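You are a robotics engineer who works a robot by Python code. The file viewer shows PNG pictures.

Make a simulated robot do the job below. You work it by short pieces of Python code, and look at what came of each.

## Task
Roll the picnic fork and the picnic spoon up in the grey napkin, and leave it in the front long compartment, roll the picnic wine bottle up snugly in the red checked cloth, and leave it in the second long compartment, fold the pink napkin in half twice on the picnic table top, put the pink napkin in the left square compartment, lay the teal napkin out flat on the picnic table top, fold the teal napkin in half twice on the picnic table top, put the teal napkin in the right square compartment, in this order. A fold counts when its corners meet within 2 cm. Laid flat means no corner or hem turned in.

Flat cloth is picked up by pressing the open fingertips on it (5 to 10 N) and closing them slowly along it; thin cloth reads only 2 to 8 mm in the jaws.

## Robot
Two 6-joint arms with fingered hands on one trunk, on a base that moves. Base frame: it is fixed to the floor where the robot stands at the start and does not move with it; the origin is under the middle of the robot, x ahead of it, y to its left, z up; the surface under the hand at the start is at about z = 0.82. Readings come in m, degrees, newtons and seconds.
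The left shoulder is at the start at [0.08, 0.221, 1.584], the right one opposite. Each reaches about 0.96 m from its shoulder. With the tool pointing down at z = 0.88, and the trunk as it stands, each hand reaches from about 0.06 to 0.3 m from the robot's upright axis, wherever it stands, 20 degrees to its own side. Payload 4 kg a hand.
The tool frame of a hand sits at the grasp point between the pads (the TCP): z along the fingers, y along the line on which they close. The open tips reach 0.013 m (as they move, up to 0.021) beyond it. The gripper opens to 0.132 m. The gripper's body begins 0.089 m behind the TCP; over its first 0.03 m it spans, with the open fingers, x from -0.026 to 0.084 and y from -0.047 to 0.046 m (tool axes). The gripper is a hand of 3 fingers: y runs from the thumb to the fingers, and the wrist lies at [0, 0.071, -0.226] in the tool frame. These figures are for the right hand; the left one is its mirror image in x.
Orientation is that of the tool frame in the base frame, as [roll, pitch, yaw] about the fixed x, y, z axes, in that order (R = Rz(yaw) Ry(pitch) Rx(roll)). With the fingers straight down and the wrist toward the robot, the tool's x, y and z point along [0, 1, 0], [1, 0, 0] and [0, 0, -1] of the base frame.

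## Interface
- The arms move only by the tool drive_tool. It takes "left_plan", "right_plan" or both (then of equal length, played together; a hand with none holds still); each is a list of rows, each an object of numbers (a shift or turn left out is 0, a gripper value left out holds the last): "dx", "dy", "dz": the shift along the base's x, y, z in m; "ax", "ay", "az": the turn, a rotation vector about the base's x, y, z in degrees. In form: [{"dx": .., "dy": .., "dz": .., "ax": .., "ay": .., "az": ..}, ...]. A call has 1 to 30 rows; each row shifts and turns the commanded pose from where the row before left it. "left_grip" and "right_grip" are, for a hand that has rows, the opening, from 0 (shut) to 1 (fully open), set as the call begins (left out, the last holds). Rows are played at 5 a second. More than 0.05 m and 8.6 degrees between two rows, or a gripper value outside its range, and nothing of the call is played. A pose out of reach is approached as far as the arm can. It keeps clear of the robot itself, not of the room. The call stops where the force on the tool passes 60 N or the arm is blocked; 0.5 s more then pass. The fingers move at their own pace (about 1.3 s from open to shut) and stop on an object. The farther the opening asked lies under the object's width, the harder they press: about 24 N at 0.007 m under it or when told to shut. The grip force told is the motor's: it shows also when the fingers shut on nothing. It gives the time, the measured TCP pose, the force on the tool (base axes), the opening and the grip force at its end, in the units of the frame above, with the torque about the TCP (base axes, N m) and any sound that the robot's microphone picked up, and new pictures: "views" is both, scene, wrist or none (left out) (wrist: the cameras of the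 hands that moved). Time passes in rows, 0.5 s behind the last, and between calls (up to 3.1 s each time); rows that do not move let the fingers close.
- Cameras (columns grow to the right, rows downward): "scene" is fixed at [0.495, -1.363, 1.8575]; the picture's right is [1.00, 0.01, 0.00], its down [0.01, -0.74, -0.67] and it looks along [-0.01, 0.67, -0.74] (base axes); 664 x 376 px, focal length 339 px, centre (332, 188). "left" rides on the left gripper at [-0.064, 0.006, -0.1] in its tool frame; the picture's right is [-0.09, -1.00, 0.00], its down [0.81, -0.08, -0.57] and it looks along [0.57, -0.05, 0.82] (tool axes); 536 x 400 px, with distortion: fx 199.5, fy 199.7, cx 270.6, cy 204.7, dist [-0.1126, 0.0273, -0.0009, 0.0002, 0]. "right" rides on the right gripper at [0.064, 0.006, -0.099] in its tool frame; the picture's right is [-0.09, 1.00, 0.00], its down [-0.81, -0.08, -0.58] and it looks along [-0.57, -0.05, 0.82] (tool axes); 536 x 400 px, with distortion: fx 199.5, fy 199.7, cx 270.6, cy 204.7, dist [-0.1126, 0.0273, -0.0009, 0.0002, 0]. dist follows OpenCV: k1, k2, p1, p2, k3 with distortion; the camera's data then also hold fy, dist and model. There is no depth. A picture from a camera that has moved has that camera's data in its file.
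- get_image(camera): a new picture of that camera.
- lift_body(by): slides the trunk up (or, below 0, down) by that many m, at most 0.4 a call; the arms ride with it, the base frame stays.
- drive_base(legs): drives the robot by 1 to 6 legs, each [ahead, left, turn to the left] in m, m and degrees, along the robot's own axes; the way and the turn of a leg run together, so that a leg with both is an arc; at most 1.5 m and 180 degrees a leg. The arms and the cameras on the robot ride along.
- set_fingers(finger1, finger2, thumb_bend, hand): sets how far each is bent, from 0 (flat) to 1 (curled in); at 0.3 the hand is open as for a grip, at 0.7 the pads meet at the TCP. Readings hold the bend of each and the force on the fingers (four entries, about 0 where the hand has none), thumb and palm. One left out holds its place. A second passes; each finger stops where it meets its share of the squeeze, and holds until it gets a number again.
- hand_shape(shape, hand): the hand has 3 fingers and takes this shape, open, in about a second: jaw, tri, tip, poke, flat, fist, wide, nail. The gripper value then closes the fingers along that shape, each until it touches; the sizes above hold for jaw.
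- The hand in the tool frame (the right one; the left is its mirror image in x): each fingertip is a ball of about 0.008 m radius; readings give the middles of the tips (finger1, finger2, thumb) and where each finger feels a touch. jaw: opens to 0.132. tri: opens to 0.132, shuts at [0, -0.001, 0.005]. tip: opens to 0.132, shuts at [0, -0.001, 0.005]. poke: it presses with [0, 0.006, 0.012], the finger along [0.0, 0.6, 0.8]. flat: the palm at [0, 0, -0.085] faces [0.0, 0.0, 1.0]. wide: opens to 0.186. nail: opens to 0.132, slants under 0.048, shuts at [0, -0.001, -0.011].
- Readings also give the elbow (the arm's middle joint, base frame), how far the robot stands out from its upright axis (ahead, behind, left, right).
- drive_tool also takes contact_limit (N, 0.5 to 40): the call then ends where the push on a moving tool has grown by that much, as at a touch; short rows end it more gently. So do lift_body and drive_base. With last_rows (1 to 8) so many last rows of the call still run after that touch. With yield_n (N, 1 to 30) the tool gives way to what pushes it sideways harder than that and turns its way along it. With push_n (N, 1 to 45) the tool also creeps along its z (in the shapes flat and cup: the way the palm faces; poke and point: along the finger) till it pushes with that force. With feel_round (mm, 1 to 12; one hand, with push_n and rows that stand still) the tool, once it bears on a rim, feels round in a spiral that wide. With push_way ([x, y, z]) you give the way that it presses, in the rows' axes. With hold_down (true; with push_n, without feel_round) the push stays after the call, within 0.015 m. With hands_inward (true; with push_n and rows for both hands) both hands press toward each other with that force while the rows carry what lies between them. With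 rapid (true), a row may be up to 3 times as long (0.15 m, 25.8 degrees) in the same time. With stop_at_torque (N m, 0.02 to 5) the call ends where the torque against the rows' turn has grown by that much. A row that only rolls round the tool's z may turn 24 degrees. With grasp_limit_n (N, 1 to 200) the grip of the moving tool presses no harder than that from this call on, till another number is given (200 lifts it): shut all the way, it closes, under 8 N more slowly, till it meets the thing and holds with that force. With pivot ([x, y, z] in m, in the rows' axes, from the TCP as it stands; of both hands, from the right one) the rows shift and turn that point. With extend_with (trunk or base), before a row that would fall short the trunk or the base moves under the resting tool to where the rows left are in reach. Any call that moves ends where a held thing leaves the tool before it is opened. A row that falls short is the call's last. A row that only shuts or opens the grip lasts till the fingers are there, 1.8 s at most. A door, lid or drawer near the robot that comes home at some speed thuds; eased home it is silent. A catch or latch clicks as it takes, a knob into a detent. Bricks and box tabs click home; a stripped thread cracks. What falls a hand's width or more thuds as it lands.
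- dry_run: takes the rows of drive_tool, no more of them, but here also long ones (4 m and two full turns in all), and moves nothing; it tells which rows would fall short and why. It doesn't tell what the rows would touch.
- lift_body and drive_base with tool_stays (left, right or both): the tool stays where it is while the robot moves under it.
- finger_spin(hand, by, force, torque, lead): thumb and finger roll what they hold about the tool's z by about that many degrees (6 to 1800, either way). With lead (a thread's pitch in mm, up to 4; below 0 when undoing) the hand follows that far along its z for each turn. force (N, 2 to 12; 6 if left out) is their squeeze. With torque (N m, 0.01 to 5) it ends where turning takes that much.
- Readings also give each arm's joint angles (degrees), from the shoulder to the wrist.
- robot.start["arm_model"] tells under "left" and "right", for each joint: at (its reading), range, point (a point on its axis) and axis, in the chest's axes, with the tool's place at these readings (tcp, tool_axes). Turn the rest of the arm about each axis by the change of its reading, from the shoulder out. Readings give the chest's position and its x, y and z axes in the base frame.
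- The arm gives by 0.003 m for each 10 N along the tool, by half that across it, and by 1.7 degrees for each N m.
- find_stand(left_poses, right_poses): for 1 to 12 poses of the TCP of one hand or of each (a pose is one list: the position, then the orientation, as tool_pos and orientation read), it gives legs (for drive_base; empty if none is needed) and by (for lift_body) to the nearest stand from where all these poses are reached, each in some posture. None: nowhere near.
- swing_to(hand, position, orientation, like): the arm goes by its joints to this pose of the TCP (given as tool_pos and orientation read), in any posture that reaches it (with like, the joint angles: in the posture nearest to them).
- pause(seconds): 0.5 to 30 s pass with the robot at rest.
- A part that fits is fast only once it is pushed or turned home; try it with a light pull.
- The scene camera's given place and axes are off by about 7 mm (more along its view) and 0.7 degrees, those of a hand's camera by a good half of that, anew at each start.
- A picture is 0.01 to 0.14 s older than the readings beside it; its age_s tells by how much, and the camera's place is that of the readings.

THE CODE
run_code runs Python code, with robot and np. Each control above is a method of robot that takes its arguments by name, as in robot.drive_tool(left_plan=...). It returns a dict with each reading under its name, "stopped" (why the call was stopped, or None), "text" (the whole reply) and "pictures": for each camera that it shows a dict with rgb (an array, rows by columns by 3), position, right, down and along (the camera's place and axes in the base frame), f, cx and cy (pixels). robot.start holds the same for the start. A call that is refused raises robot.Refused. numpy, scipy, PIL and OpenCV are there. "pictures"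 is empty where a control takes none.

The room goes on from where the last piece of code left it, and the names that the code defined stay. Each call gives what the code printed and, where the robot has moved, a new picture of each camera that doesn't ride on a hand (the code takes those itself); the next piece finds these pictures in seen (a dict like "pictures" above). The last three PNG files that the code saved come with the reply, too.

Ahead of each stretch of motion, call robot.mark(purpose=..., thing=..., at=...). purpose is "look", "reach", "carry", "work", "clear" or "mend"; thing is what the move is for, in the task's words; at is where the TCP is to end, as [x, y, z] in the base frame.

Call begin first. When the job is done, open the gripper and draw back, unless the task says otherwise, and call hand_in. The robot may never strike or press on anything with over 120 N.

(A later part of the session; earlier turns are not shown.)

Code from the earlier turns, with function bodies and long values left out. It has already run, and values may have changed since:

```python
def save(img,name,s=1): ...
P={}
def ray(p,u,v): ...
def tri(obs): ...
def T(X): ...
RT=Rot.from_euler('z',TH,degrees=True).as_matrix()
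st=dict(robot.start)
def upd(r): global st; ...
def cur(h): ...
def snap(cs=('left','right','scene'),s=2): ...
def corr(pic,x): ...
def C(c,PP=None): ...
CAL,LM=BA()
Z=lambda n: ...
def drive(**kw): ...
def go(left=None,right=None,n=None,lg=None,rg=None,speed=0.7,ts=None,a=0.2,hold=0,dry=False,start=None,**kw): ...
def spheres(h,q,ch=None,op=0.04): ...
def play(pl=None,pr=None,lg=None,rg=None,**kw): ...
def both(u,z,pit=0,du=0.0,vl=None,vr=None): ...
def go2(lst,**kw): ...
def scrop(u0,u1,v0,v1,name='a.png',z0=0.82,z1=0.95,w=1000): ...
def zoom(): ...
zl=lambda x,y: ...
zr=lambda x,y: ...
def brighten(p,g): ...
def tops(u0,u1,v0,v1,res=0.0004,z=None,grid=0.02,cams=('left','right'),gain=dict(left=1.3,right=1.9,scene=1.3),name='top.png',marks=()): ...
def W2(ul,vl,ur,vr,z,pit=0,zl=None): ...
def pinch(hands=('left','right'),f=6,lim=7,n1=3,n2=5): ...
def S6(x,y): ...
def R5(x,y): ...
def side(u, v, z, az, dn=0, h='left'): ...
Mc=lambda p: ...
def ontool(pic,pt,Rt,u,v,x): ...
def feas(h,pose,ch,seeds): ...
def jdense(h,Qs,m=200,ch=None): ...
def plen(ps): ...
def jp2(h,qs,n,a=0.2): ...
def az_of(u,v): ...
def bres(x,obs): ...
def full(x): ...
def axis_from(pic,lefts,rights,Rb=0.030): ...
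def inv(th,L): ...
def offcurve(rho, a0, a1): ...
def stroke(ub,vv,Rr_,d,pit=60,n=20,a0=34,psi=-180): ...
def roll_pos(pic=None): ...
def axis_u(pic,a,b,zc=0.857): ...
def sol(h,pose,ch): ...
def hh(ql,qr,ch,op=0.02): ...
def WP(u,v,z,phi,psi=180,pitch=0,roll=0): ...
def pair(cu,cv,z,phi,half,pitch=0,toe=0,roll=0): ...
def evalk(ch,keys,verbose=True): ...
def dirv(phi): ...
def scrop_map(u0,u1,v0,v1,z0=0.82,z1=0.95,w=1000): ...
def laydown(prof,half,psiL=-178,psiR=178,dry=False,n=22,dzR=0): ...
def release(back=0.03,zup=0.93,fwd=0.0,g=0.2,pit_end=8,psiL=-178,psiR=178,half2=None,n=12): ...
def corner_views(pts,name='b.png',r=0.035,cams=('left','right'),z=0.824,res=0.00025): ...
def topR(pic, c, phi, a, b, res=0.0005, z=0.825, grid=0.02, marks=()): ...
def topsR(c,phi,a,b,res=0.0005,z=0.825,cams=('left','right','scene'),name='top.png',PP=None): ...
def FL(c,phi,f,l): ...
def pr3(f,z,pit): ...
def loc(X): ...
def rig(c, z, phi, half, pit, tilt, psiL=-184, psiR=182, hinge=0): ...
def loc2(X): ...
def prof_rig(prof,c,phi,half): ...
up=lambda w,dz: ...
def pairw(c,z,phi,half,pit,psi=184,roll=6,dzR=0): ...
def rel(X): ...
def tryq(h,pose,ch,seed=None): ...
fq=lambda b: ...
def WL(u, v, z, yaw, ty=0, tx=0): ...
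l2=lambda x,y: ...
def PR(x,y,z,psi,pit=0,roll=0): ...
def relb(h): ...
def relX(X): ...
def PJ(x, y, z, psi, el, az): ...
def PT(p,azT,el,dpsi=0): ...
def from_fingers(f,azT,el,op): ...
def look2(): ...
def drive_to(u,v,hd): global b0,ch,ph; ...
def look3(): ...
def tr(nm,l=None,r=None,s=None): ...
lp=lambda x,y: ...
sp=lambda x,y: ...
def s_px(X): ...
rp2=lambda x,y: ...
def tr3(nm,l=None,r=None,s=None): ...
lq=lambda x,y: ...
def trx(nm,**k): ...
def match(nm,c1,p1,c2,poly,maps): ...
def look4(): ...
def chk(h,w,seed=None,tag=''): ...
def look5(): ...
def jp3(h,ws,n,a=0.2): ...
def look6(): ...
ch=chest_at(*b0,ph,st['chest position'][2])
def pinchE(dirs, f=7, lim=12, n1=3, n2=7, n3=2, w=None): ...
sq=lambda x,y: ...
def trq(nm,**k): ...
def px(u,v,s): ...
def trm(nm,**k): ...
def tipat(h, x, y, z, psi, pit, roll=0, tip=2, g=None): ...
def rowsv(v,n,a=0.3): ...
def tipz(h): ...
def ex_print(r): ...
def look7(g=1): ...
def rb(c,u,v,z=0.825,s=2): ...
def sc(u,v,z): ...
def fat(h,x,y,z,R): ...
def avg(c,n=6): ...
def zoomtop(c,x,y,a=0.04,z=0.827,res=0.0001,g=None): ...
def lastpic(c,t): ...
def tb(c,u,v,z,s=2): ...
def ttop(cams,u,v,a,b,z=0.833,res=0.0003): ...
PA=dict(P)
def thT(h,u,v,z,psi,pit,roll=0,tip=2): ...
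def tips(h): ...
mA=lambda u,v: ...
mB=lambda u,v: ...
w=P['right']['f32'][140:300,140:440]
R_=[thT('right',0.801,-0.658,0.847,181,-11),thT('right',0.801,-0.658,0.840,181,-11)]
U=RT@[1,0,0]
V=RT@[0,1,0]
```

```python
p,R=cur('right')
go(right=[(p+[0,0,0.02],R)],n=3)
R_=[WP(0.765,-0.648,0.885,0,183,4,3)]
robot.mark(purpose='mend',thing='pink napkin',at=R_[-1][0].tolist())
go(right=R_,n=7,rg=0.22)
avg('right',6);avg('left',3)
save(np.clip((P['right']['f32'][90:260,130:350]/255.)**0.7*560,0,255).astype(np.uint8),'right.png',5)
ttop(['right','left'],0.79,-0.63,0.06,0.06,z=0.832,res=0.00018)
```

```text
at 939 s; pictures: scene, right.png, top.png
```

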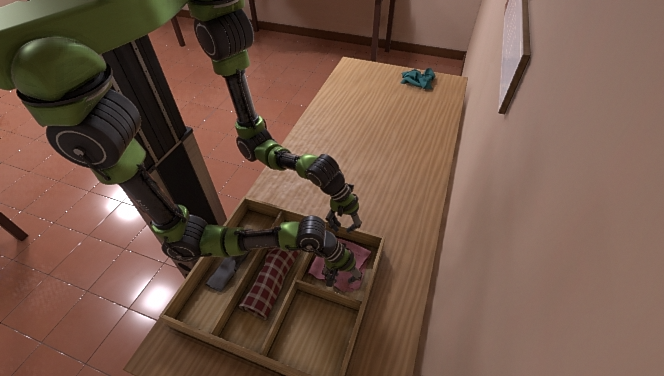

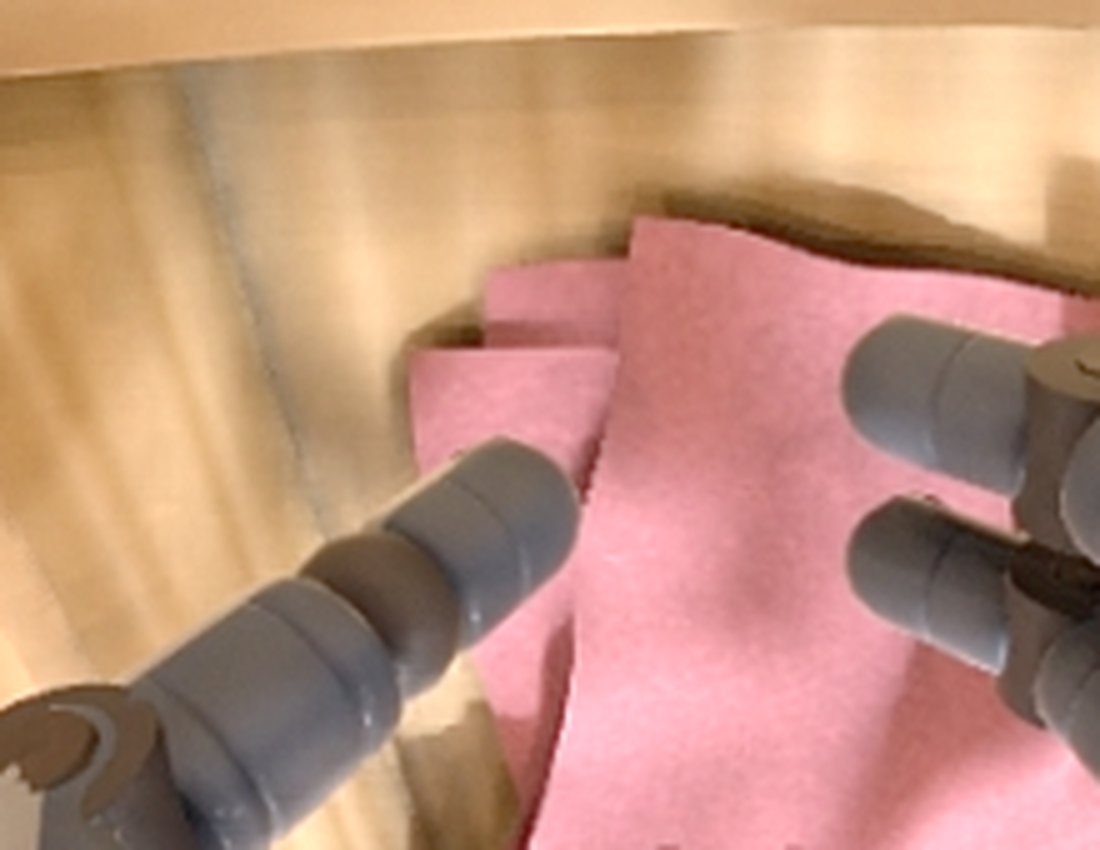

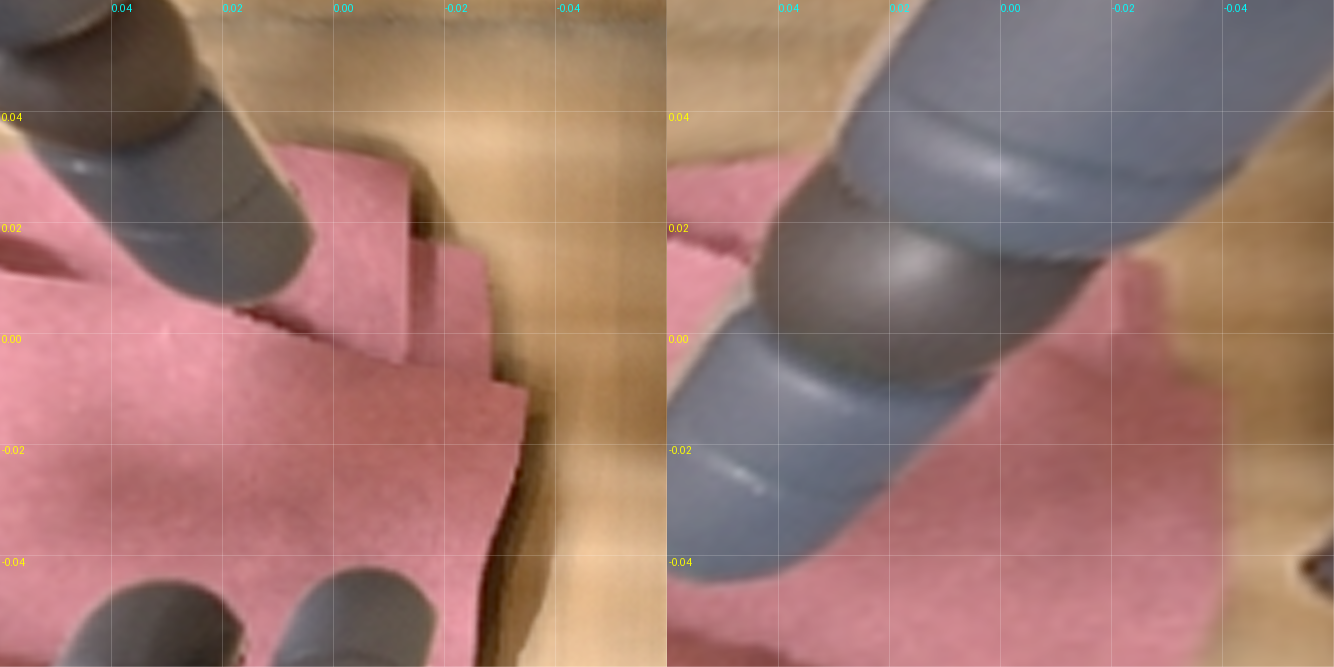

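```python
pl=corr(lastpic('left',932),CAL['left'])
def onv(p,u_,v_,vv):
    d=ray(p,u_,v_);o=T(p['position']);dT=d@RT;return (o+dT*(vv-o[1])/dT[1]).round(4)
mL=lambda u,v:(150+(u+.5)/3.5-.5,100+(v+.5)/3.5-.5)
for q in[(630,520),(645,530),(660,570),(685,650),(675,700),(660,770)]:print(q,onv(pl,*mL(*q),-0.667))
```

```text
(630, 520) [ 0.817 -0.667  0.841]
(645, 530) [ 0.823 -0.667  0.846]
(660, 570) [ 0.824 -0.667  0.867]
(685, 650) [ 0.825 -0.667  0.902]
(675, 700) [ 0.816 -0.667  0.922]
(660, 770) [ 0.804 -0.667  0.946]
at 939 s; pictures: none, as the robot has not moved
```

```python
tipsave=st['right_fingertips']
def thO(h,u,v,z,psi,pit,roll=0):
    p,R=WP(u,v,z,0,psi,pit,roll);return p-R@np.array([0,-0.075,0.004]),R
R_=[thO('right',0.824,-0.638,0.875,181,-6),thO('right',0.8295,-0.634,0.852,181,-11),thO('right',0.8295,-0.634,0.8385,181,-11)]
robot.mark(purpose='mend',thing='pink napkin',at=thO('right',0.812,-0.641,0.8385,181,-11)[0].tolist())
go(right=R_,n=9,rg=1,ts=[0,3,5,6.5])
print(tips('right'),st['right_force'])
z0=tips('right')[2][2]
go(right=[thO('right',0.812,-0.641,0.8383,181,-11)],n=5)
print(tips('right'),st['right_force'])
avg('right',4);avg('left',3)
save(np.clip((P['right']['f32'][120:290,110:330]/255.)**0.7*560,0,255).astype(np.uint8),'right.png',5)
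ttop(['right','left'],0.79,-0.63,0.06,0.06,z=0.832,res=0.00018)
```

```text
[array([ 0.684, -0.648,  0.865]), array([ 0.683, -0.624,  0.864]), array([ 0.829, -0.633,  0.838])] [-0.3, -0.1, 0.0]
[array([ 0.666, -0.656,  0.867]), array([ 0.665, -0.632,  0.866]), array([ 0.811, -0.641,  0.839])] [0.4, -0.5, -0.4]
at 943 s; pictures: scene, right.png, top.png
```

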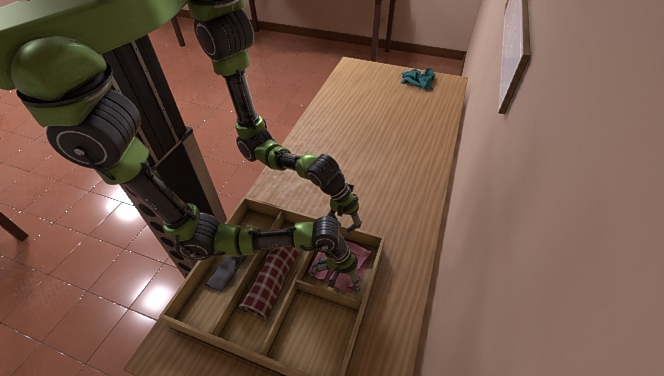

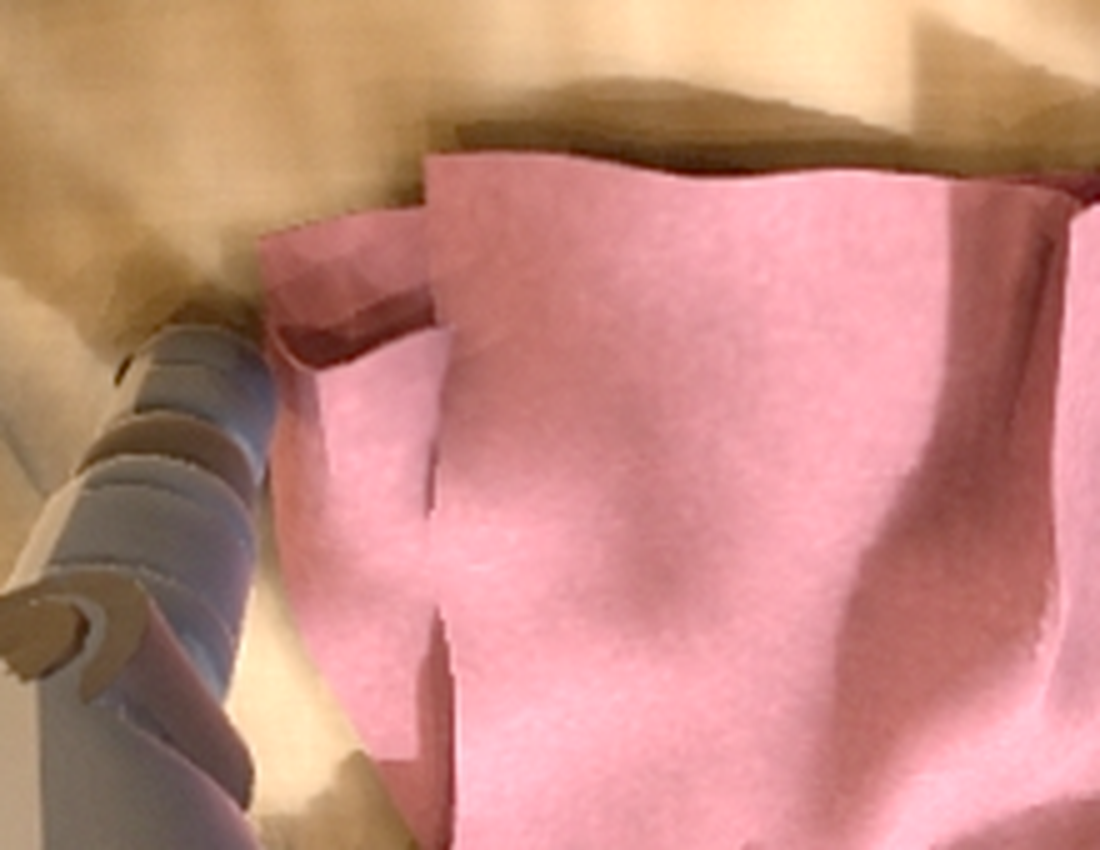

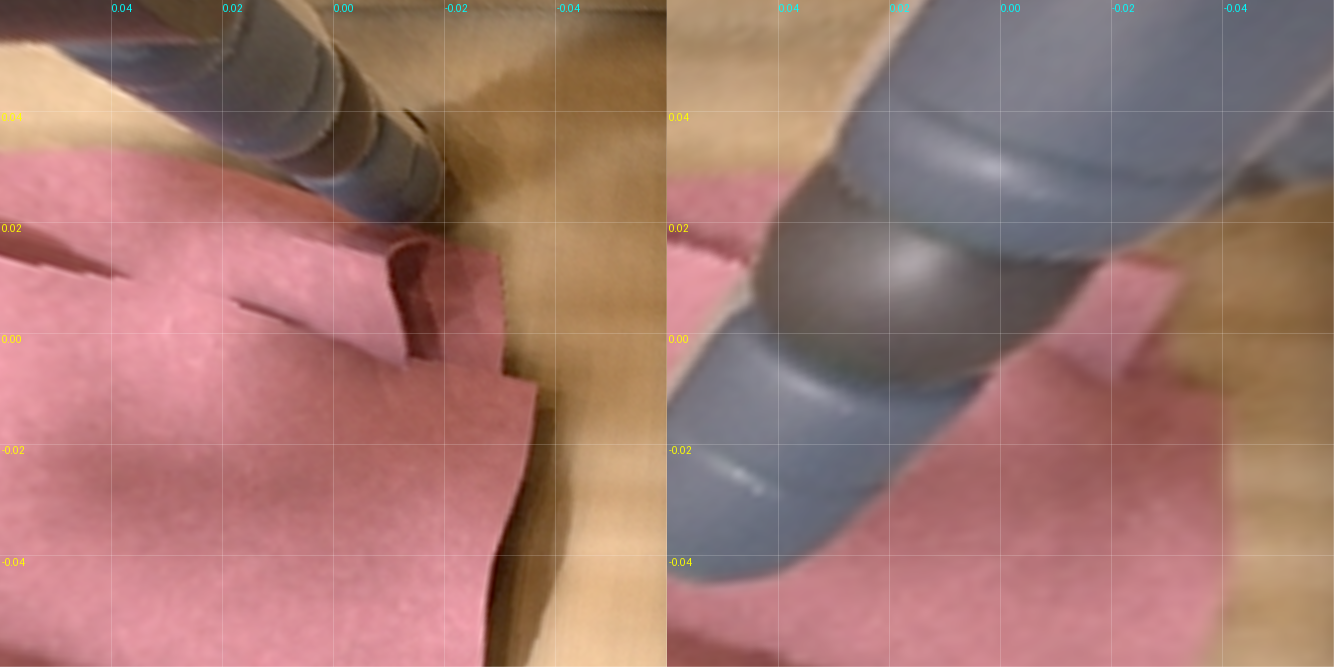

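```python
go(right=[thO('right',0.801,-0.643,0.8388,181,-11)],n=4)
print(tips('right'),st['right_force'])
avg('right',6);avg('left',3)
save(np.clip((P['right']['f32'][130:260,110:270]/255.)**0.7*600,0,255).astype(np.uint8),'right.png',7)
ttop(['right','left'],0.79,-0.63,0.06,0.06,z=0.832,res=0.00018)
```

```text
[array([ 0.656, -0.657,  0.867]), array([ 0.655, -0.633,  0.866]), array([ 0.801, -0.643,  0.839])] [0.4, 0.6, 1.3]
at 944 s; pictures: scene, right.png, top.png
```

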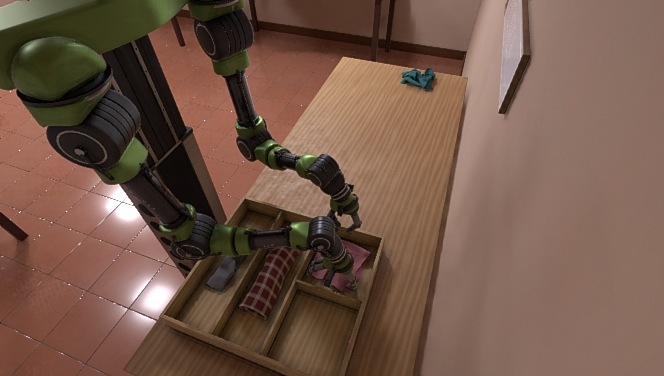

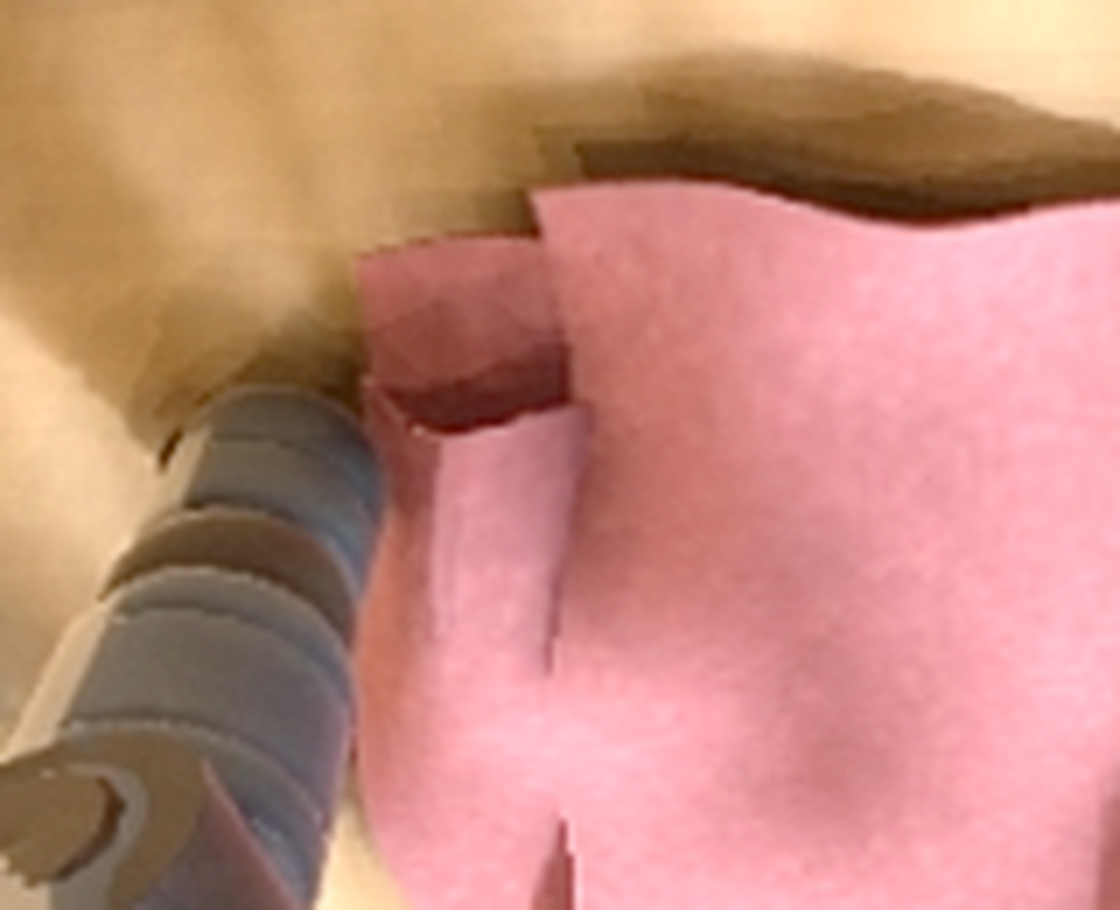

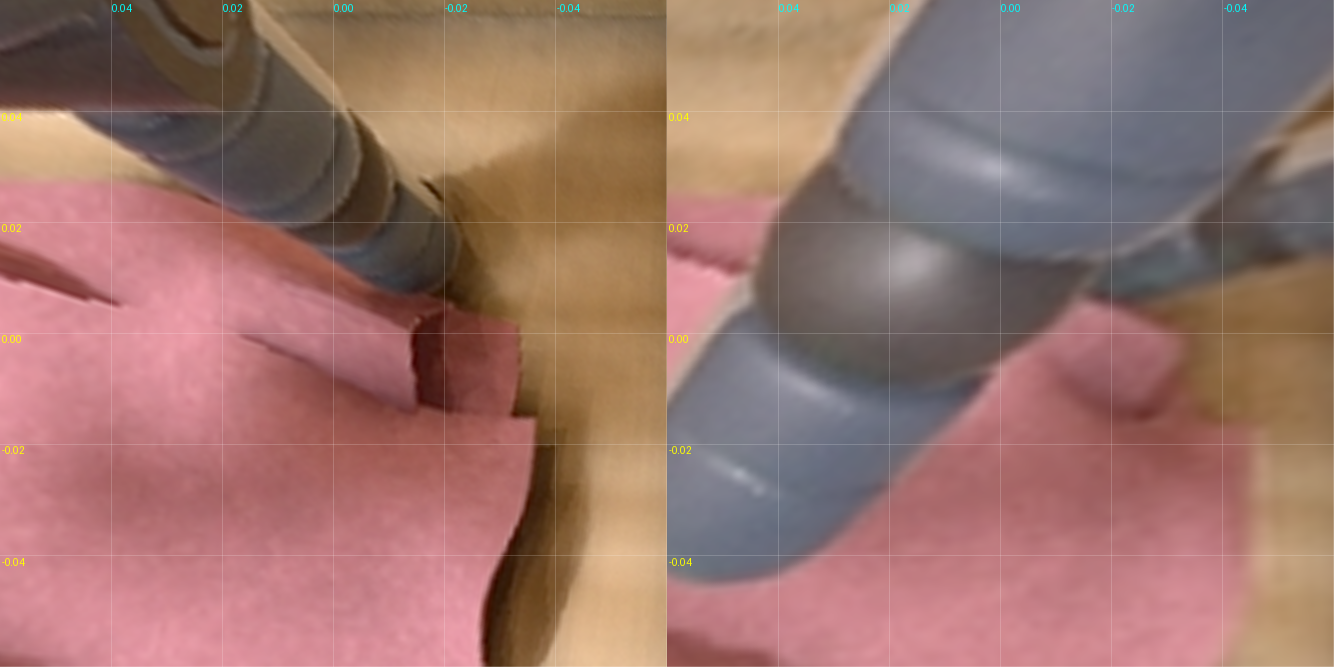

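```python
R_=[thO('right',0.807,-0.643,0.858,181,-11),thO('right',0.80,-0.64,0.885,184,-6)]
robot.mark(purpose='mend',thing='pink napkin',at=WP(0.712,-0.63,0.875,0,195,0,0)[0].tolist())
go(right=R_,n=4)
go(right=[WP(0.715,-0.632,0.885,0,192,0,2)],n=5,rg=0.4)
avg('right',6);avg('left',3);snap(['scene'])
save(np.clip((P['right']['f32'][90:330,100:420]/255.)**0.7*560,0,255).astype(np.uint8),'right.png',3.5)
ttop(['right','left'],0.73,-0.59,0.11,0.11,z=0.833,res=0.00032)
print(tips('right'),st['right_bend'],st['right_joint angles'])
```

```text
[array([ 0.683, -0.65 ,  0.88 ]), array([ 0.68 , -0.627,  0.88 ]), array([ 0.752, -0.622,  0.881])] [0.53, 0.53, 0.53] [-22.3, -2.8, 0.0, 105.2, -5.6, -62.2, -168.9]
at 947 s; pictures: scene, right.png, top.png
```

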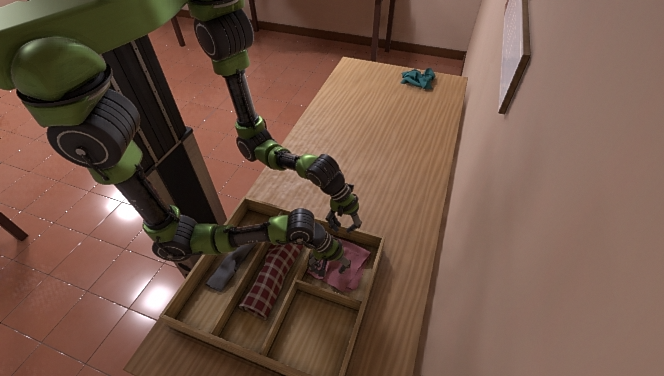

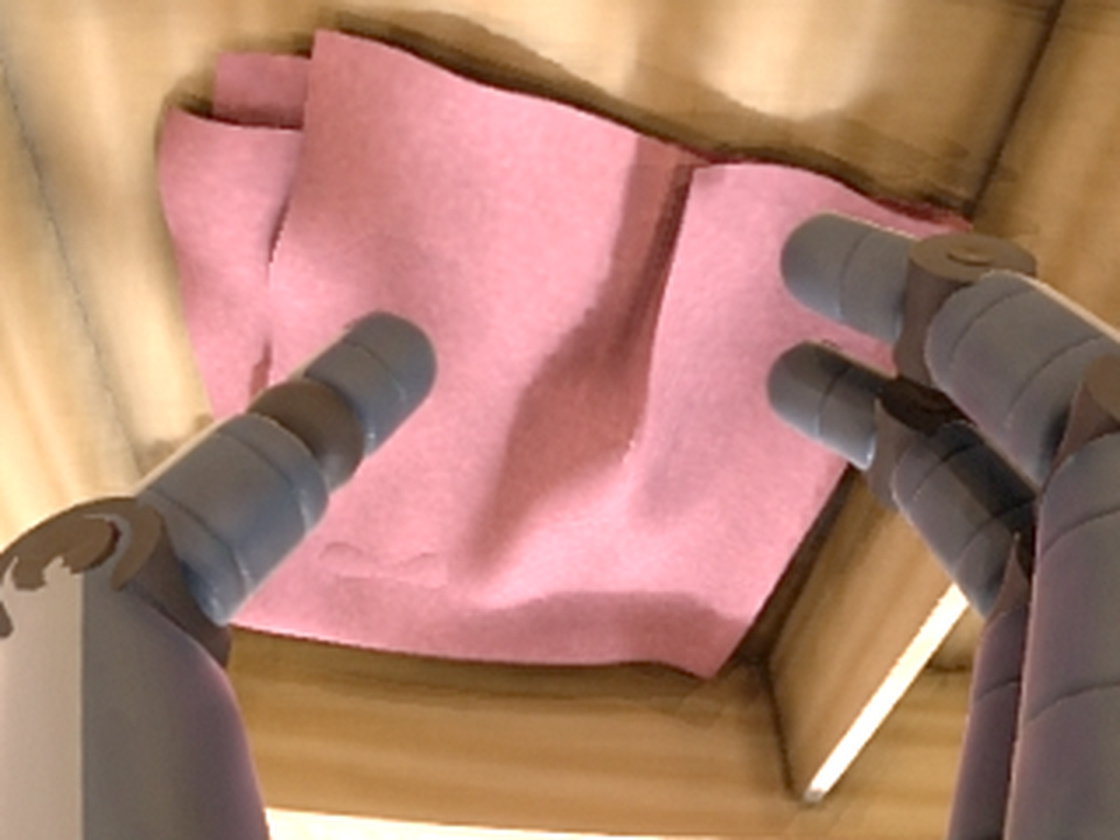

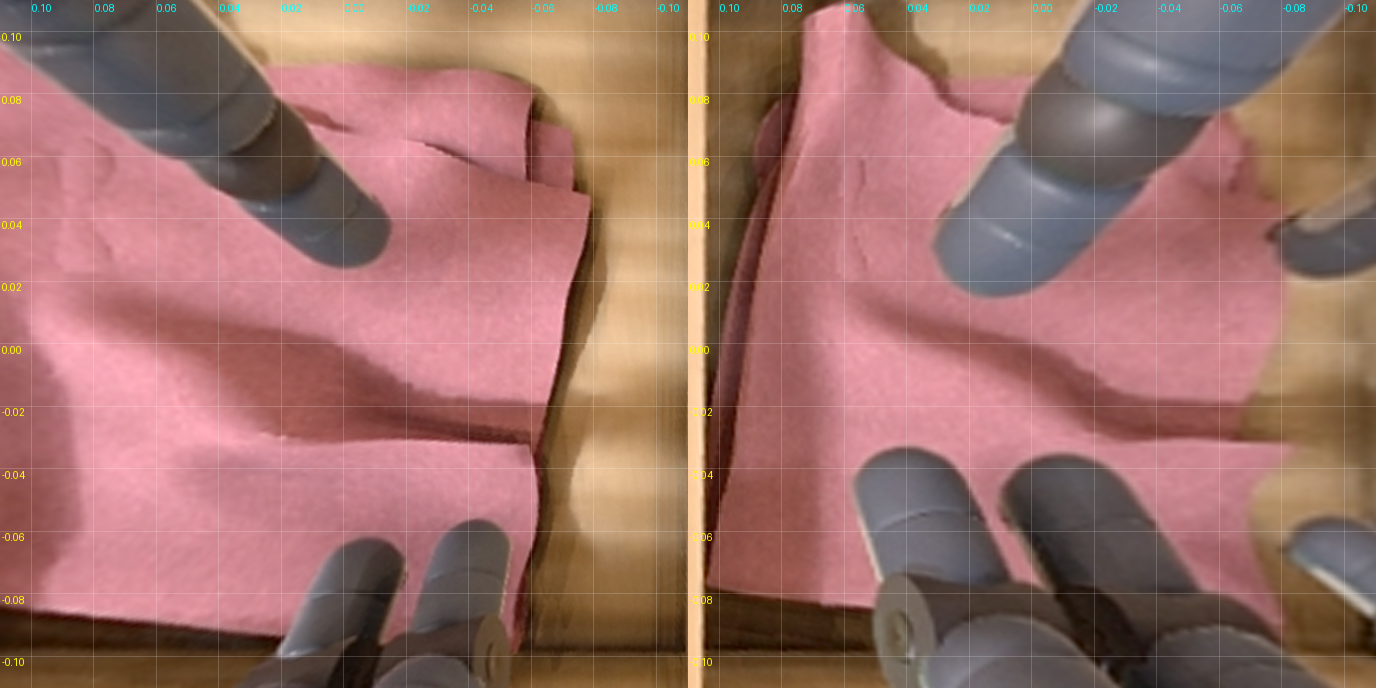

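```python
R_=[WP(0.708,-0.626,0.862,0,192,1,1),WP(0.708,-0.626,0.849,0,192,1,1)]
robot.mark(purpose='mend',thing='pink napkin',at=R_[-1][0].tolist())
go(right=R_,n=4)
drive(right_plan=Z(4),push_n=5,hold_down=True)
print(tips('right'),st['right_force'])
r=upd(robot.set_fingers(thumb_bend=0.37,hand='right'));print(r['stopped'])
print(tips('right'),st['right_force'],st['right_bend'])
avg('right',4);avg('left',3);snap(['scene'])
save(np.clip((P['right']['f32'][90:330,60:420]/255.)**0.7*560,0,255).astype(np.uint8),'right.png',3.2)
ttop(['right','left'],0.73,-0.59,0.11,0.11,z=0.833,res=0.00032)
```

```text
[array([ 0.678, -0.643,  0.84 ]), array([ 0.673, -0.621,  0.841]), array([ 0.743, -0.618,  0.843])] [-0.7, -0.3, 5.5]
None
[array([ 0.678, -0.643,  0.84 ]), array([ 0.674, -0.621,  0.841]), array([ 0.77 , -0.612,  0.844])] [-0.3, 0.2, 5.3] [0.54, 0.54, 0.37]
at 951 s; pictures: scene, right.png, top.png
```

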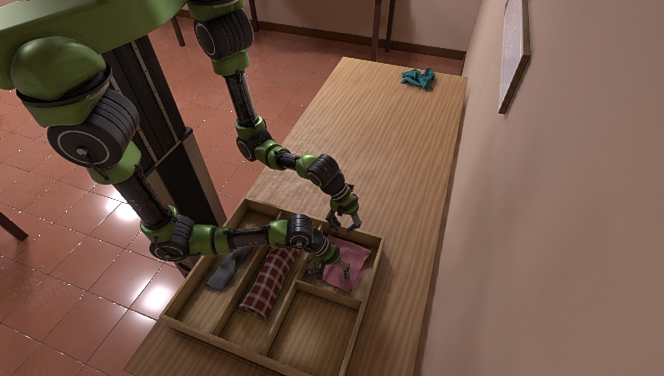

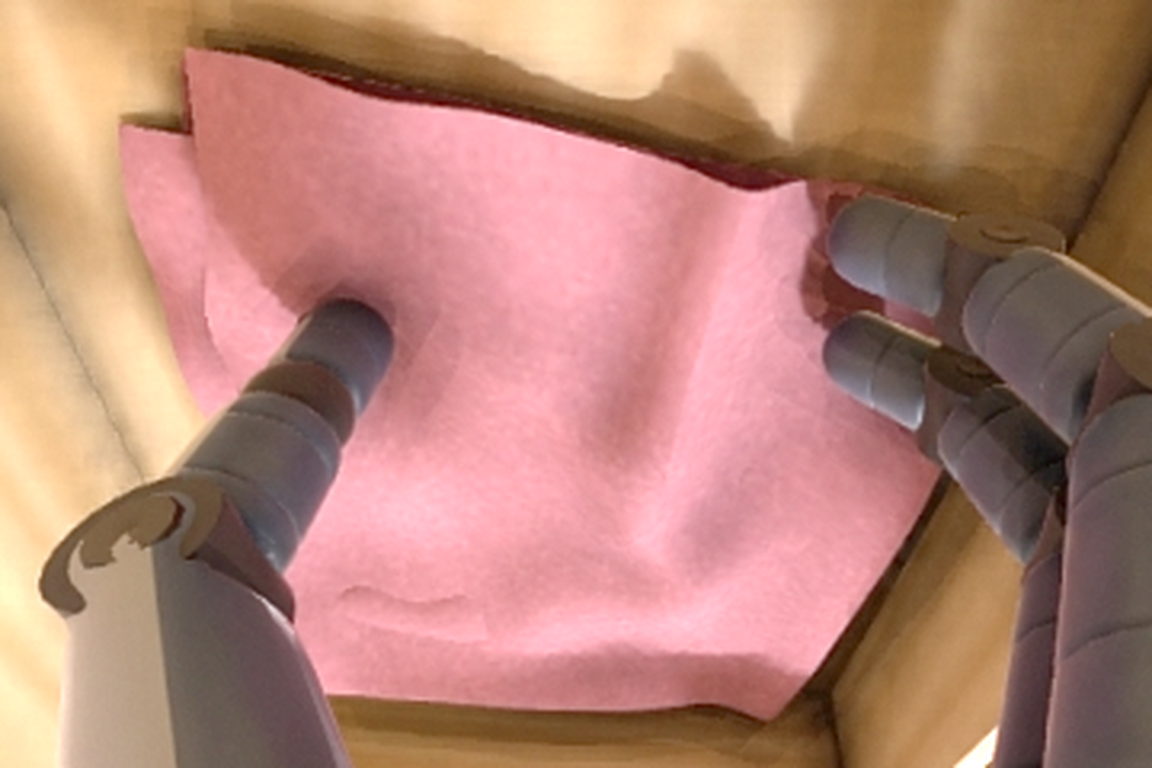

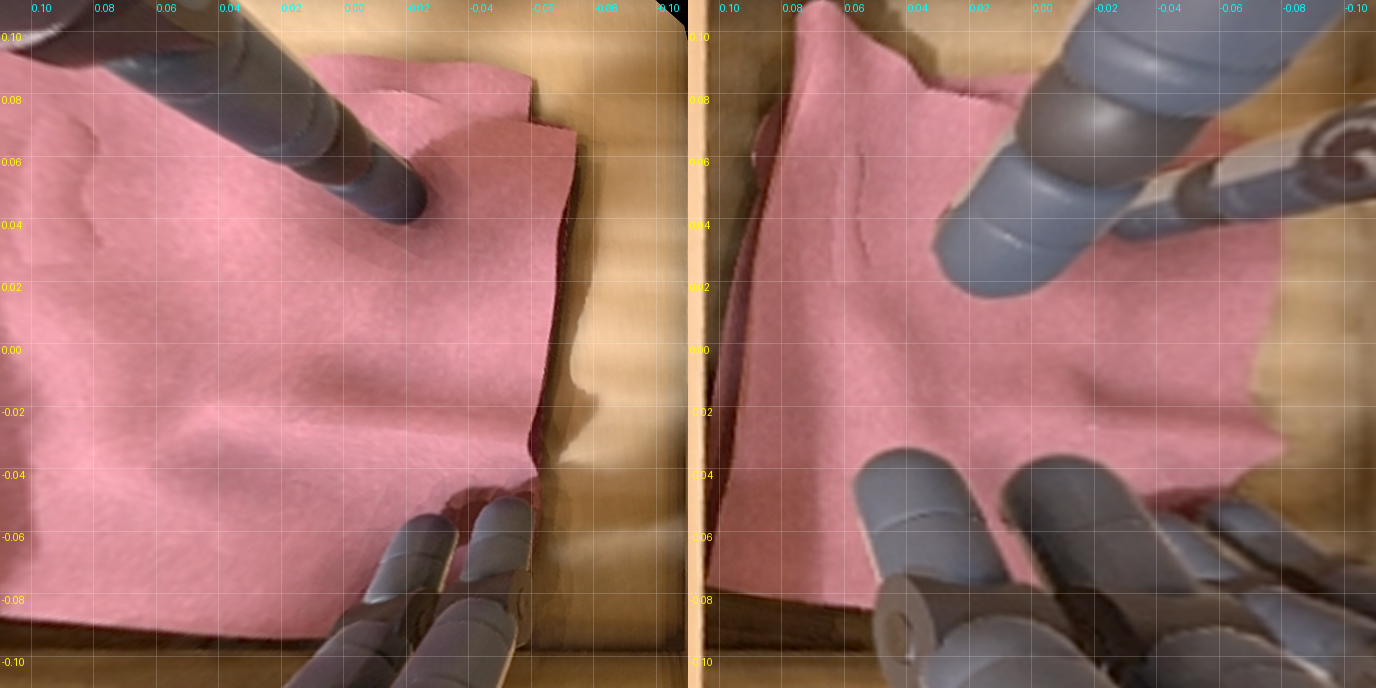

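```python
r=upd(robot.set_fingers(thumb_bend=0.32,hand='right'));print(r['stopped'])
p,R=cur('right')
try:go(right=[(p+[0,0,0.03],R)],n=4)
except RuntimeError as e:print(e)
print(tips('right'),st['right_force'],st['right_bend'])
avg('right',6);avg('left',3);snap(['scene'])
save(np.clip((P['right']['f32'][90:330,60:420]/255.)**0.7*560,0,255).astype(np.uint8),'right.png',3.2)
ttop(['right','left'],0.73,-0.59,0.11,0.11,z=0.833,res=0.00032)
```

```text
None
STOPPED stopped in row 4 (right hand): the held thing left the tool; the commanded pose is now the measured one
stopped in row 4 (right hand): the held thing left the tool; the commanded pose is now the measured one
stopped: stopped in row 4 (right hand): the held thing left the tool; the commanded pose is now the measured one
[array([ 0.677, -0.645,  0.849]), array([ 0.671, -0.623,  0.849]), array([ 0.778, -0.612,  0.852])] [-0.3, 0.7, 0.0] [0.54, 0.54, 0.32]
at 953 s; pictures: scene, right.png, top.png
```

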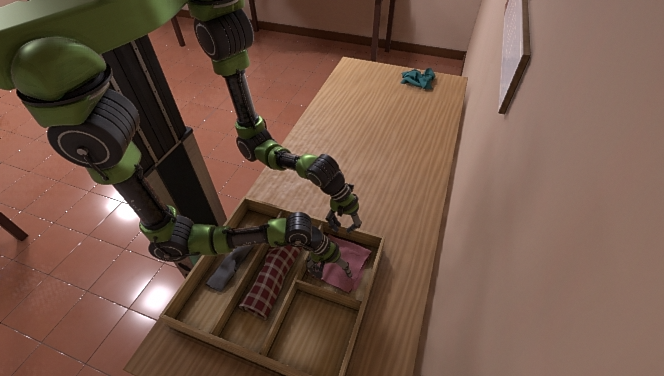

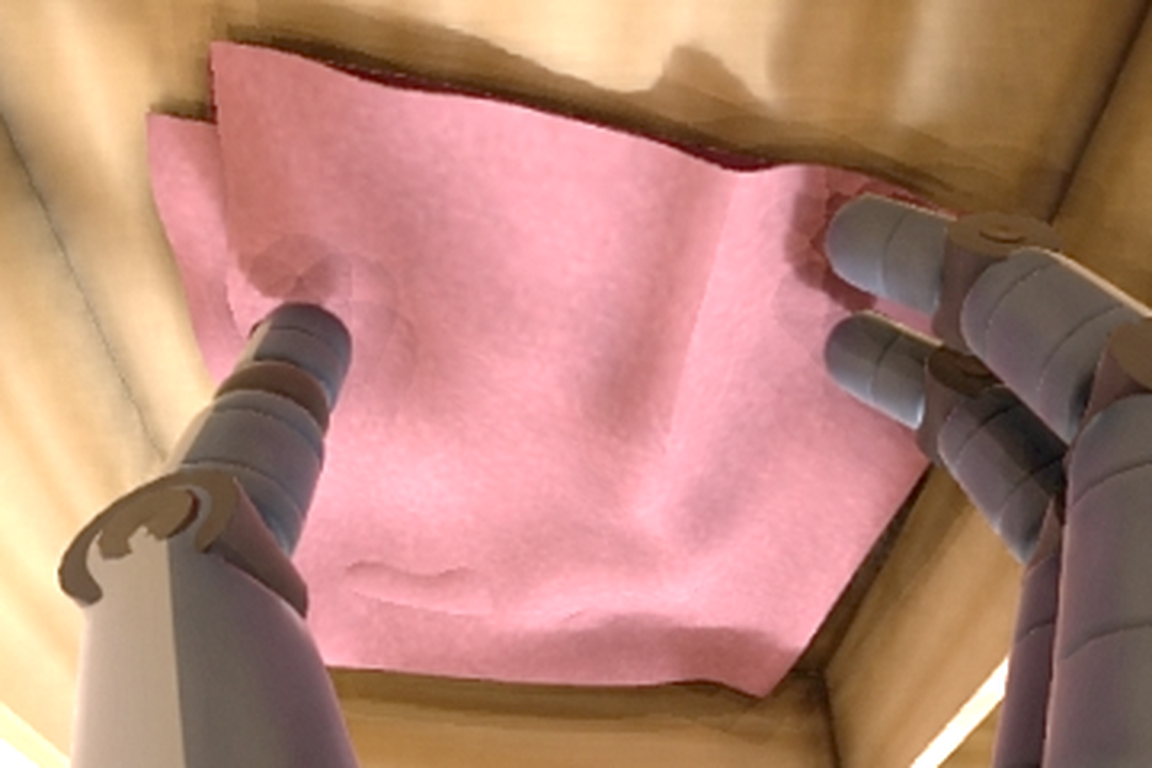

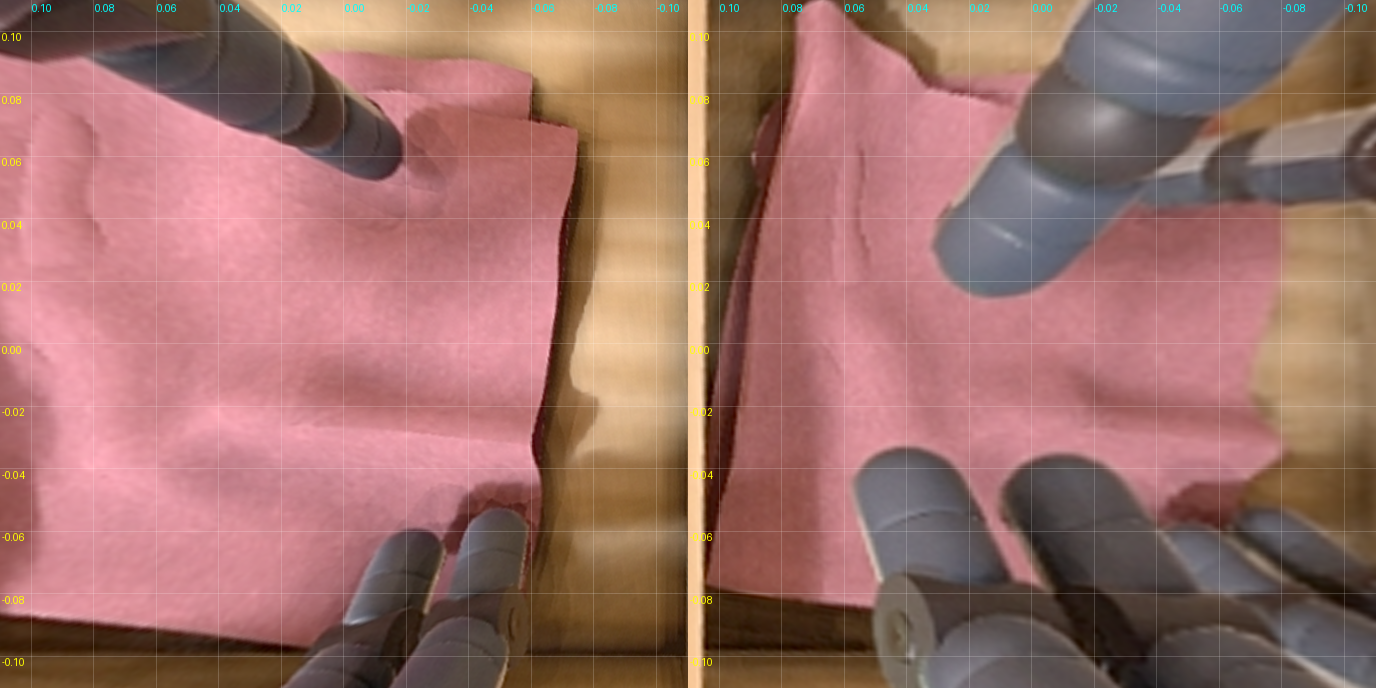

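```python
tt=np.array(st['right_fingertips'][2]);print(tt)
def thR(u,v,z,psi,pit,roll=0):
    p,R=WP(u,v,z,0,psi,pit,roll);return p-R@tt,R
R_=[thR(0.780,-0.62,0.875,188,-6,2),thR(0.786,-0.6735,0.865,175,-14,4),thR(0.786,-0.6735,0.8385,175,-14,4)]
L=[WP(0.745,-0.52,0.91,0,-183,0,-5),WP(0.758,-0.527,0.87,0,-184,0,-5),WP(0.76,-0.527,0.85,0,-184,0,-5)]
endR=thR(0.786,-0.640,0.8385,177,-14,5)
print(evalk(ch,list(zip(L,R_))+[(up(L[-1],-0.008),endR)]))
```

```text
[-0.    -0.072  0.004]
     [-22, 3, 103, -10, -66, -158] [-21, 0, 103, -5, -69, -166] hh 0.034
     [-22, 4, 94, -10, -59, -157] [-15, 5, 98, -6, -78, -160] hh 0.064
     [-22, 5, 90, -10, -56, -157] [-15, 4, 94, -6, -74, -159] hh 0.063
     [-22, 5, 89, -10, -54, -156] [-18, 5, 93, -6, -73, -158] hh 0.038
True
at 953 s; pictures: none, as the robot has not moved
```

```python
robot.mark(purpose='mend',thing='pink napkin',at=endR[0].tolist())
go(L,R_,n=11,ts=[0,2.5,5,7],contact_limit=None) if False else go(L,R_,n=11,ts=[0,2.5,5,7])
print(tips('right'),st['right_force'],tips('left'),st['left_force'])
drive(left_plan=Z(4),push_n=5,hold_down=True)
print(tips('left'),st['left_force'])
go(right=[endR],n=7)
print(tips('right'),st['right_force'])
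avg('right',6);avg('left',3);snap(['scene'])
save(np.clip((P['right']['f32'][110:310,90:350]/255.)**0.7*600,0,255).astype(np.uint8),'right.png',4.4)
ttop(['right','left'],0.76,-0.61,0.08,0.08,z=0.833,res=0.00024)
```

```text
[array([ 0.68 , -0.678,  0.863]), array([ 0.681, -0.654,  0.865]), array([ 0.784, -0.674,  0.839])] [0.3, 0.5, 0.2] [array([ 0.74 , -0.514,  0.843]), array([ 0.739, -0.538,  0.845]), array([ 0.78 , -0.528,  0.846])] [0.9, -1.0, 0.8]
[array([ 0.74 , -0.515,  0.841]), array([ 0.739, -0.539,  0.843]), array([ 0.78 , -0.53 ,  0.844])] [-0.6, 0.4, 4.0]
[array([ 0.684, -0.648,  0.863]), array([ 0.684, -0.624,  0.865]), array([ 0.79 , -0.64 ,  0.838])] [0.6, -0.3, -0.5]
at 959 s; pictures: scene, right.png, top.png
```

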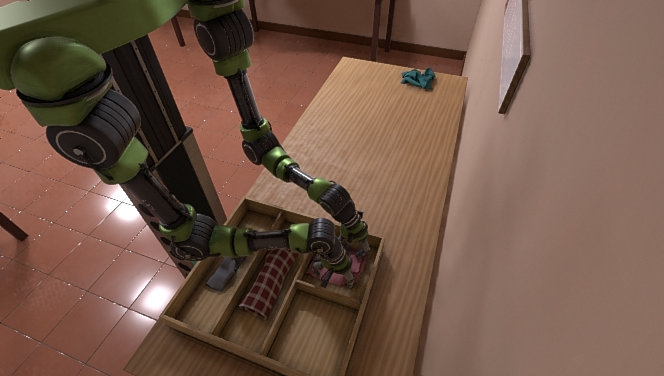

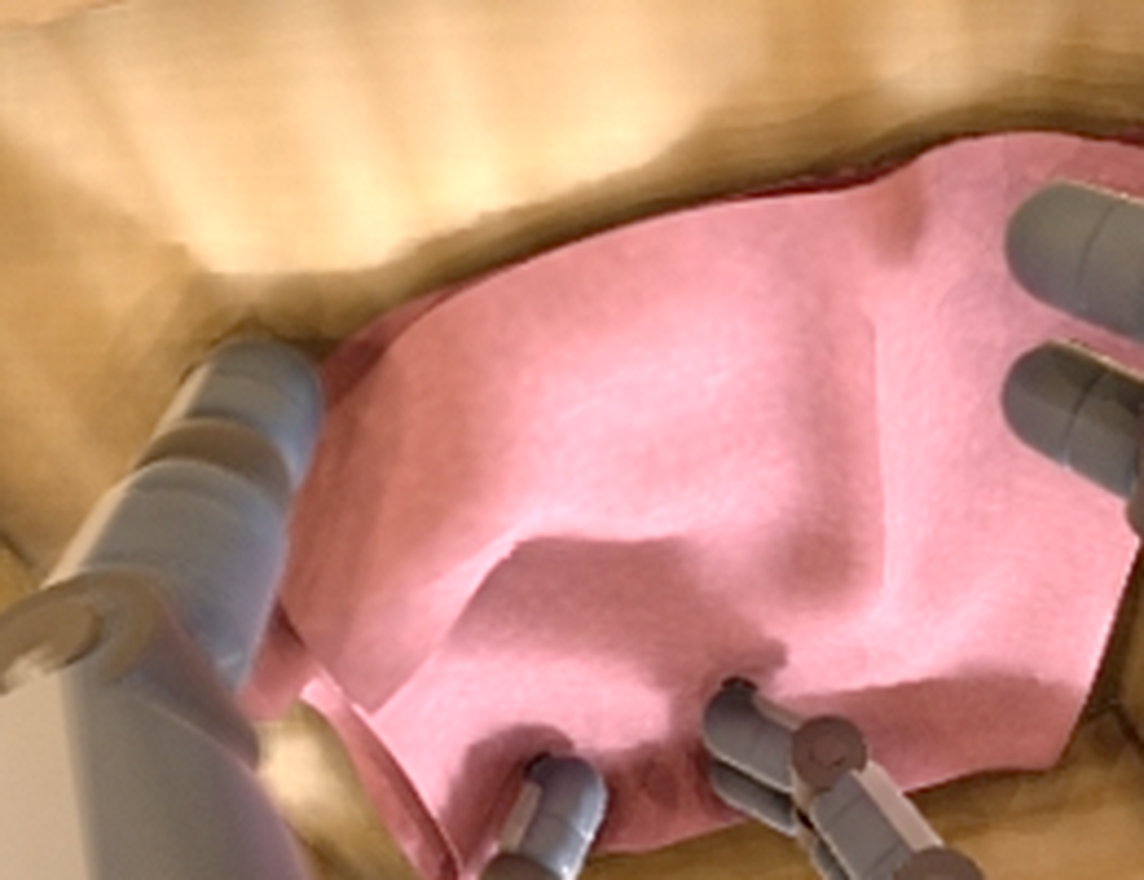

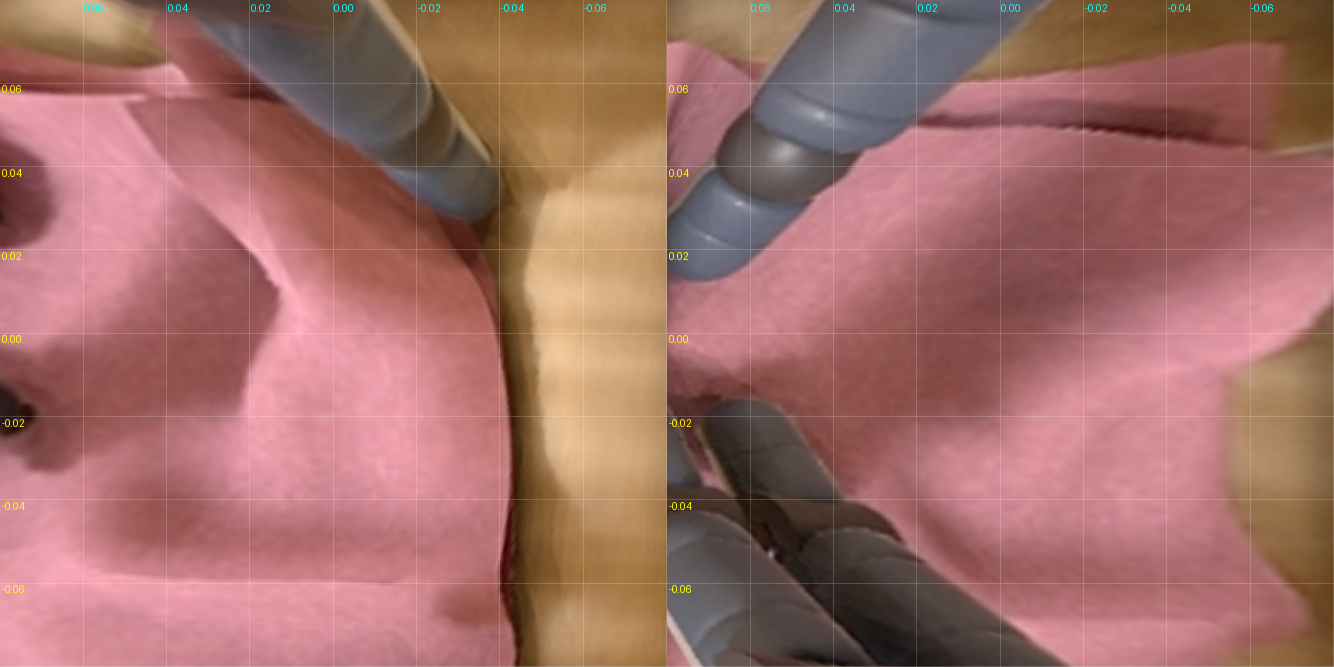

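```python
avg('right',10)
w=P['right']['f32'][160:250,110:220];save(np.clip((w-5)/(np.percentile(w,90)-5),0,1).__pow__(0.7).__mul__(255).astype(np.uint8),'right.png',10)
save(np.clip((P['left']['f32'][150:340,200:480]/255.)**0.7*440,0,255).astype(np.uint8),'left.png',4)
save(np.clip(P['scene']['rgb'][245:305,310:380]*2.4,0,255).astype(np.uint8),'a.png',14)
```

```text
at 959 s; pictures: right.png, left.png, a.png
```

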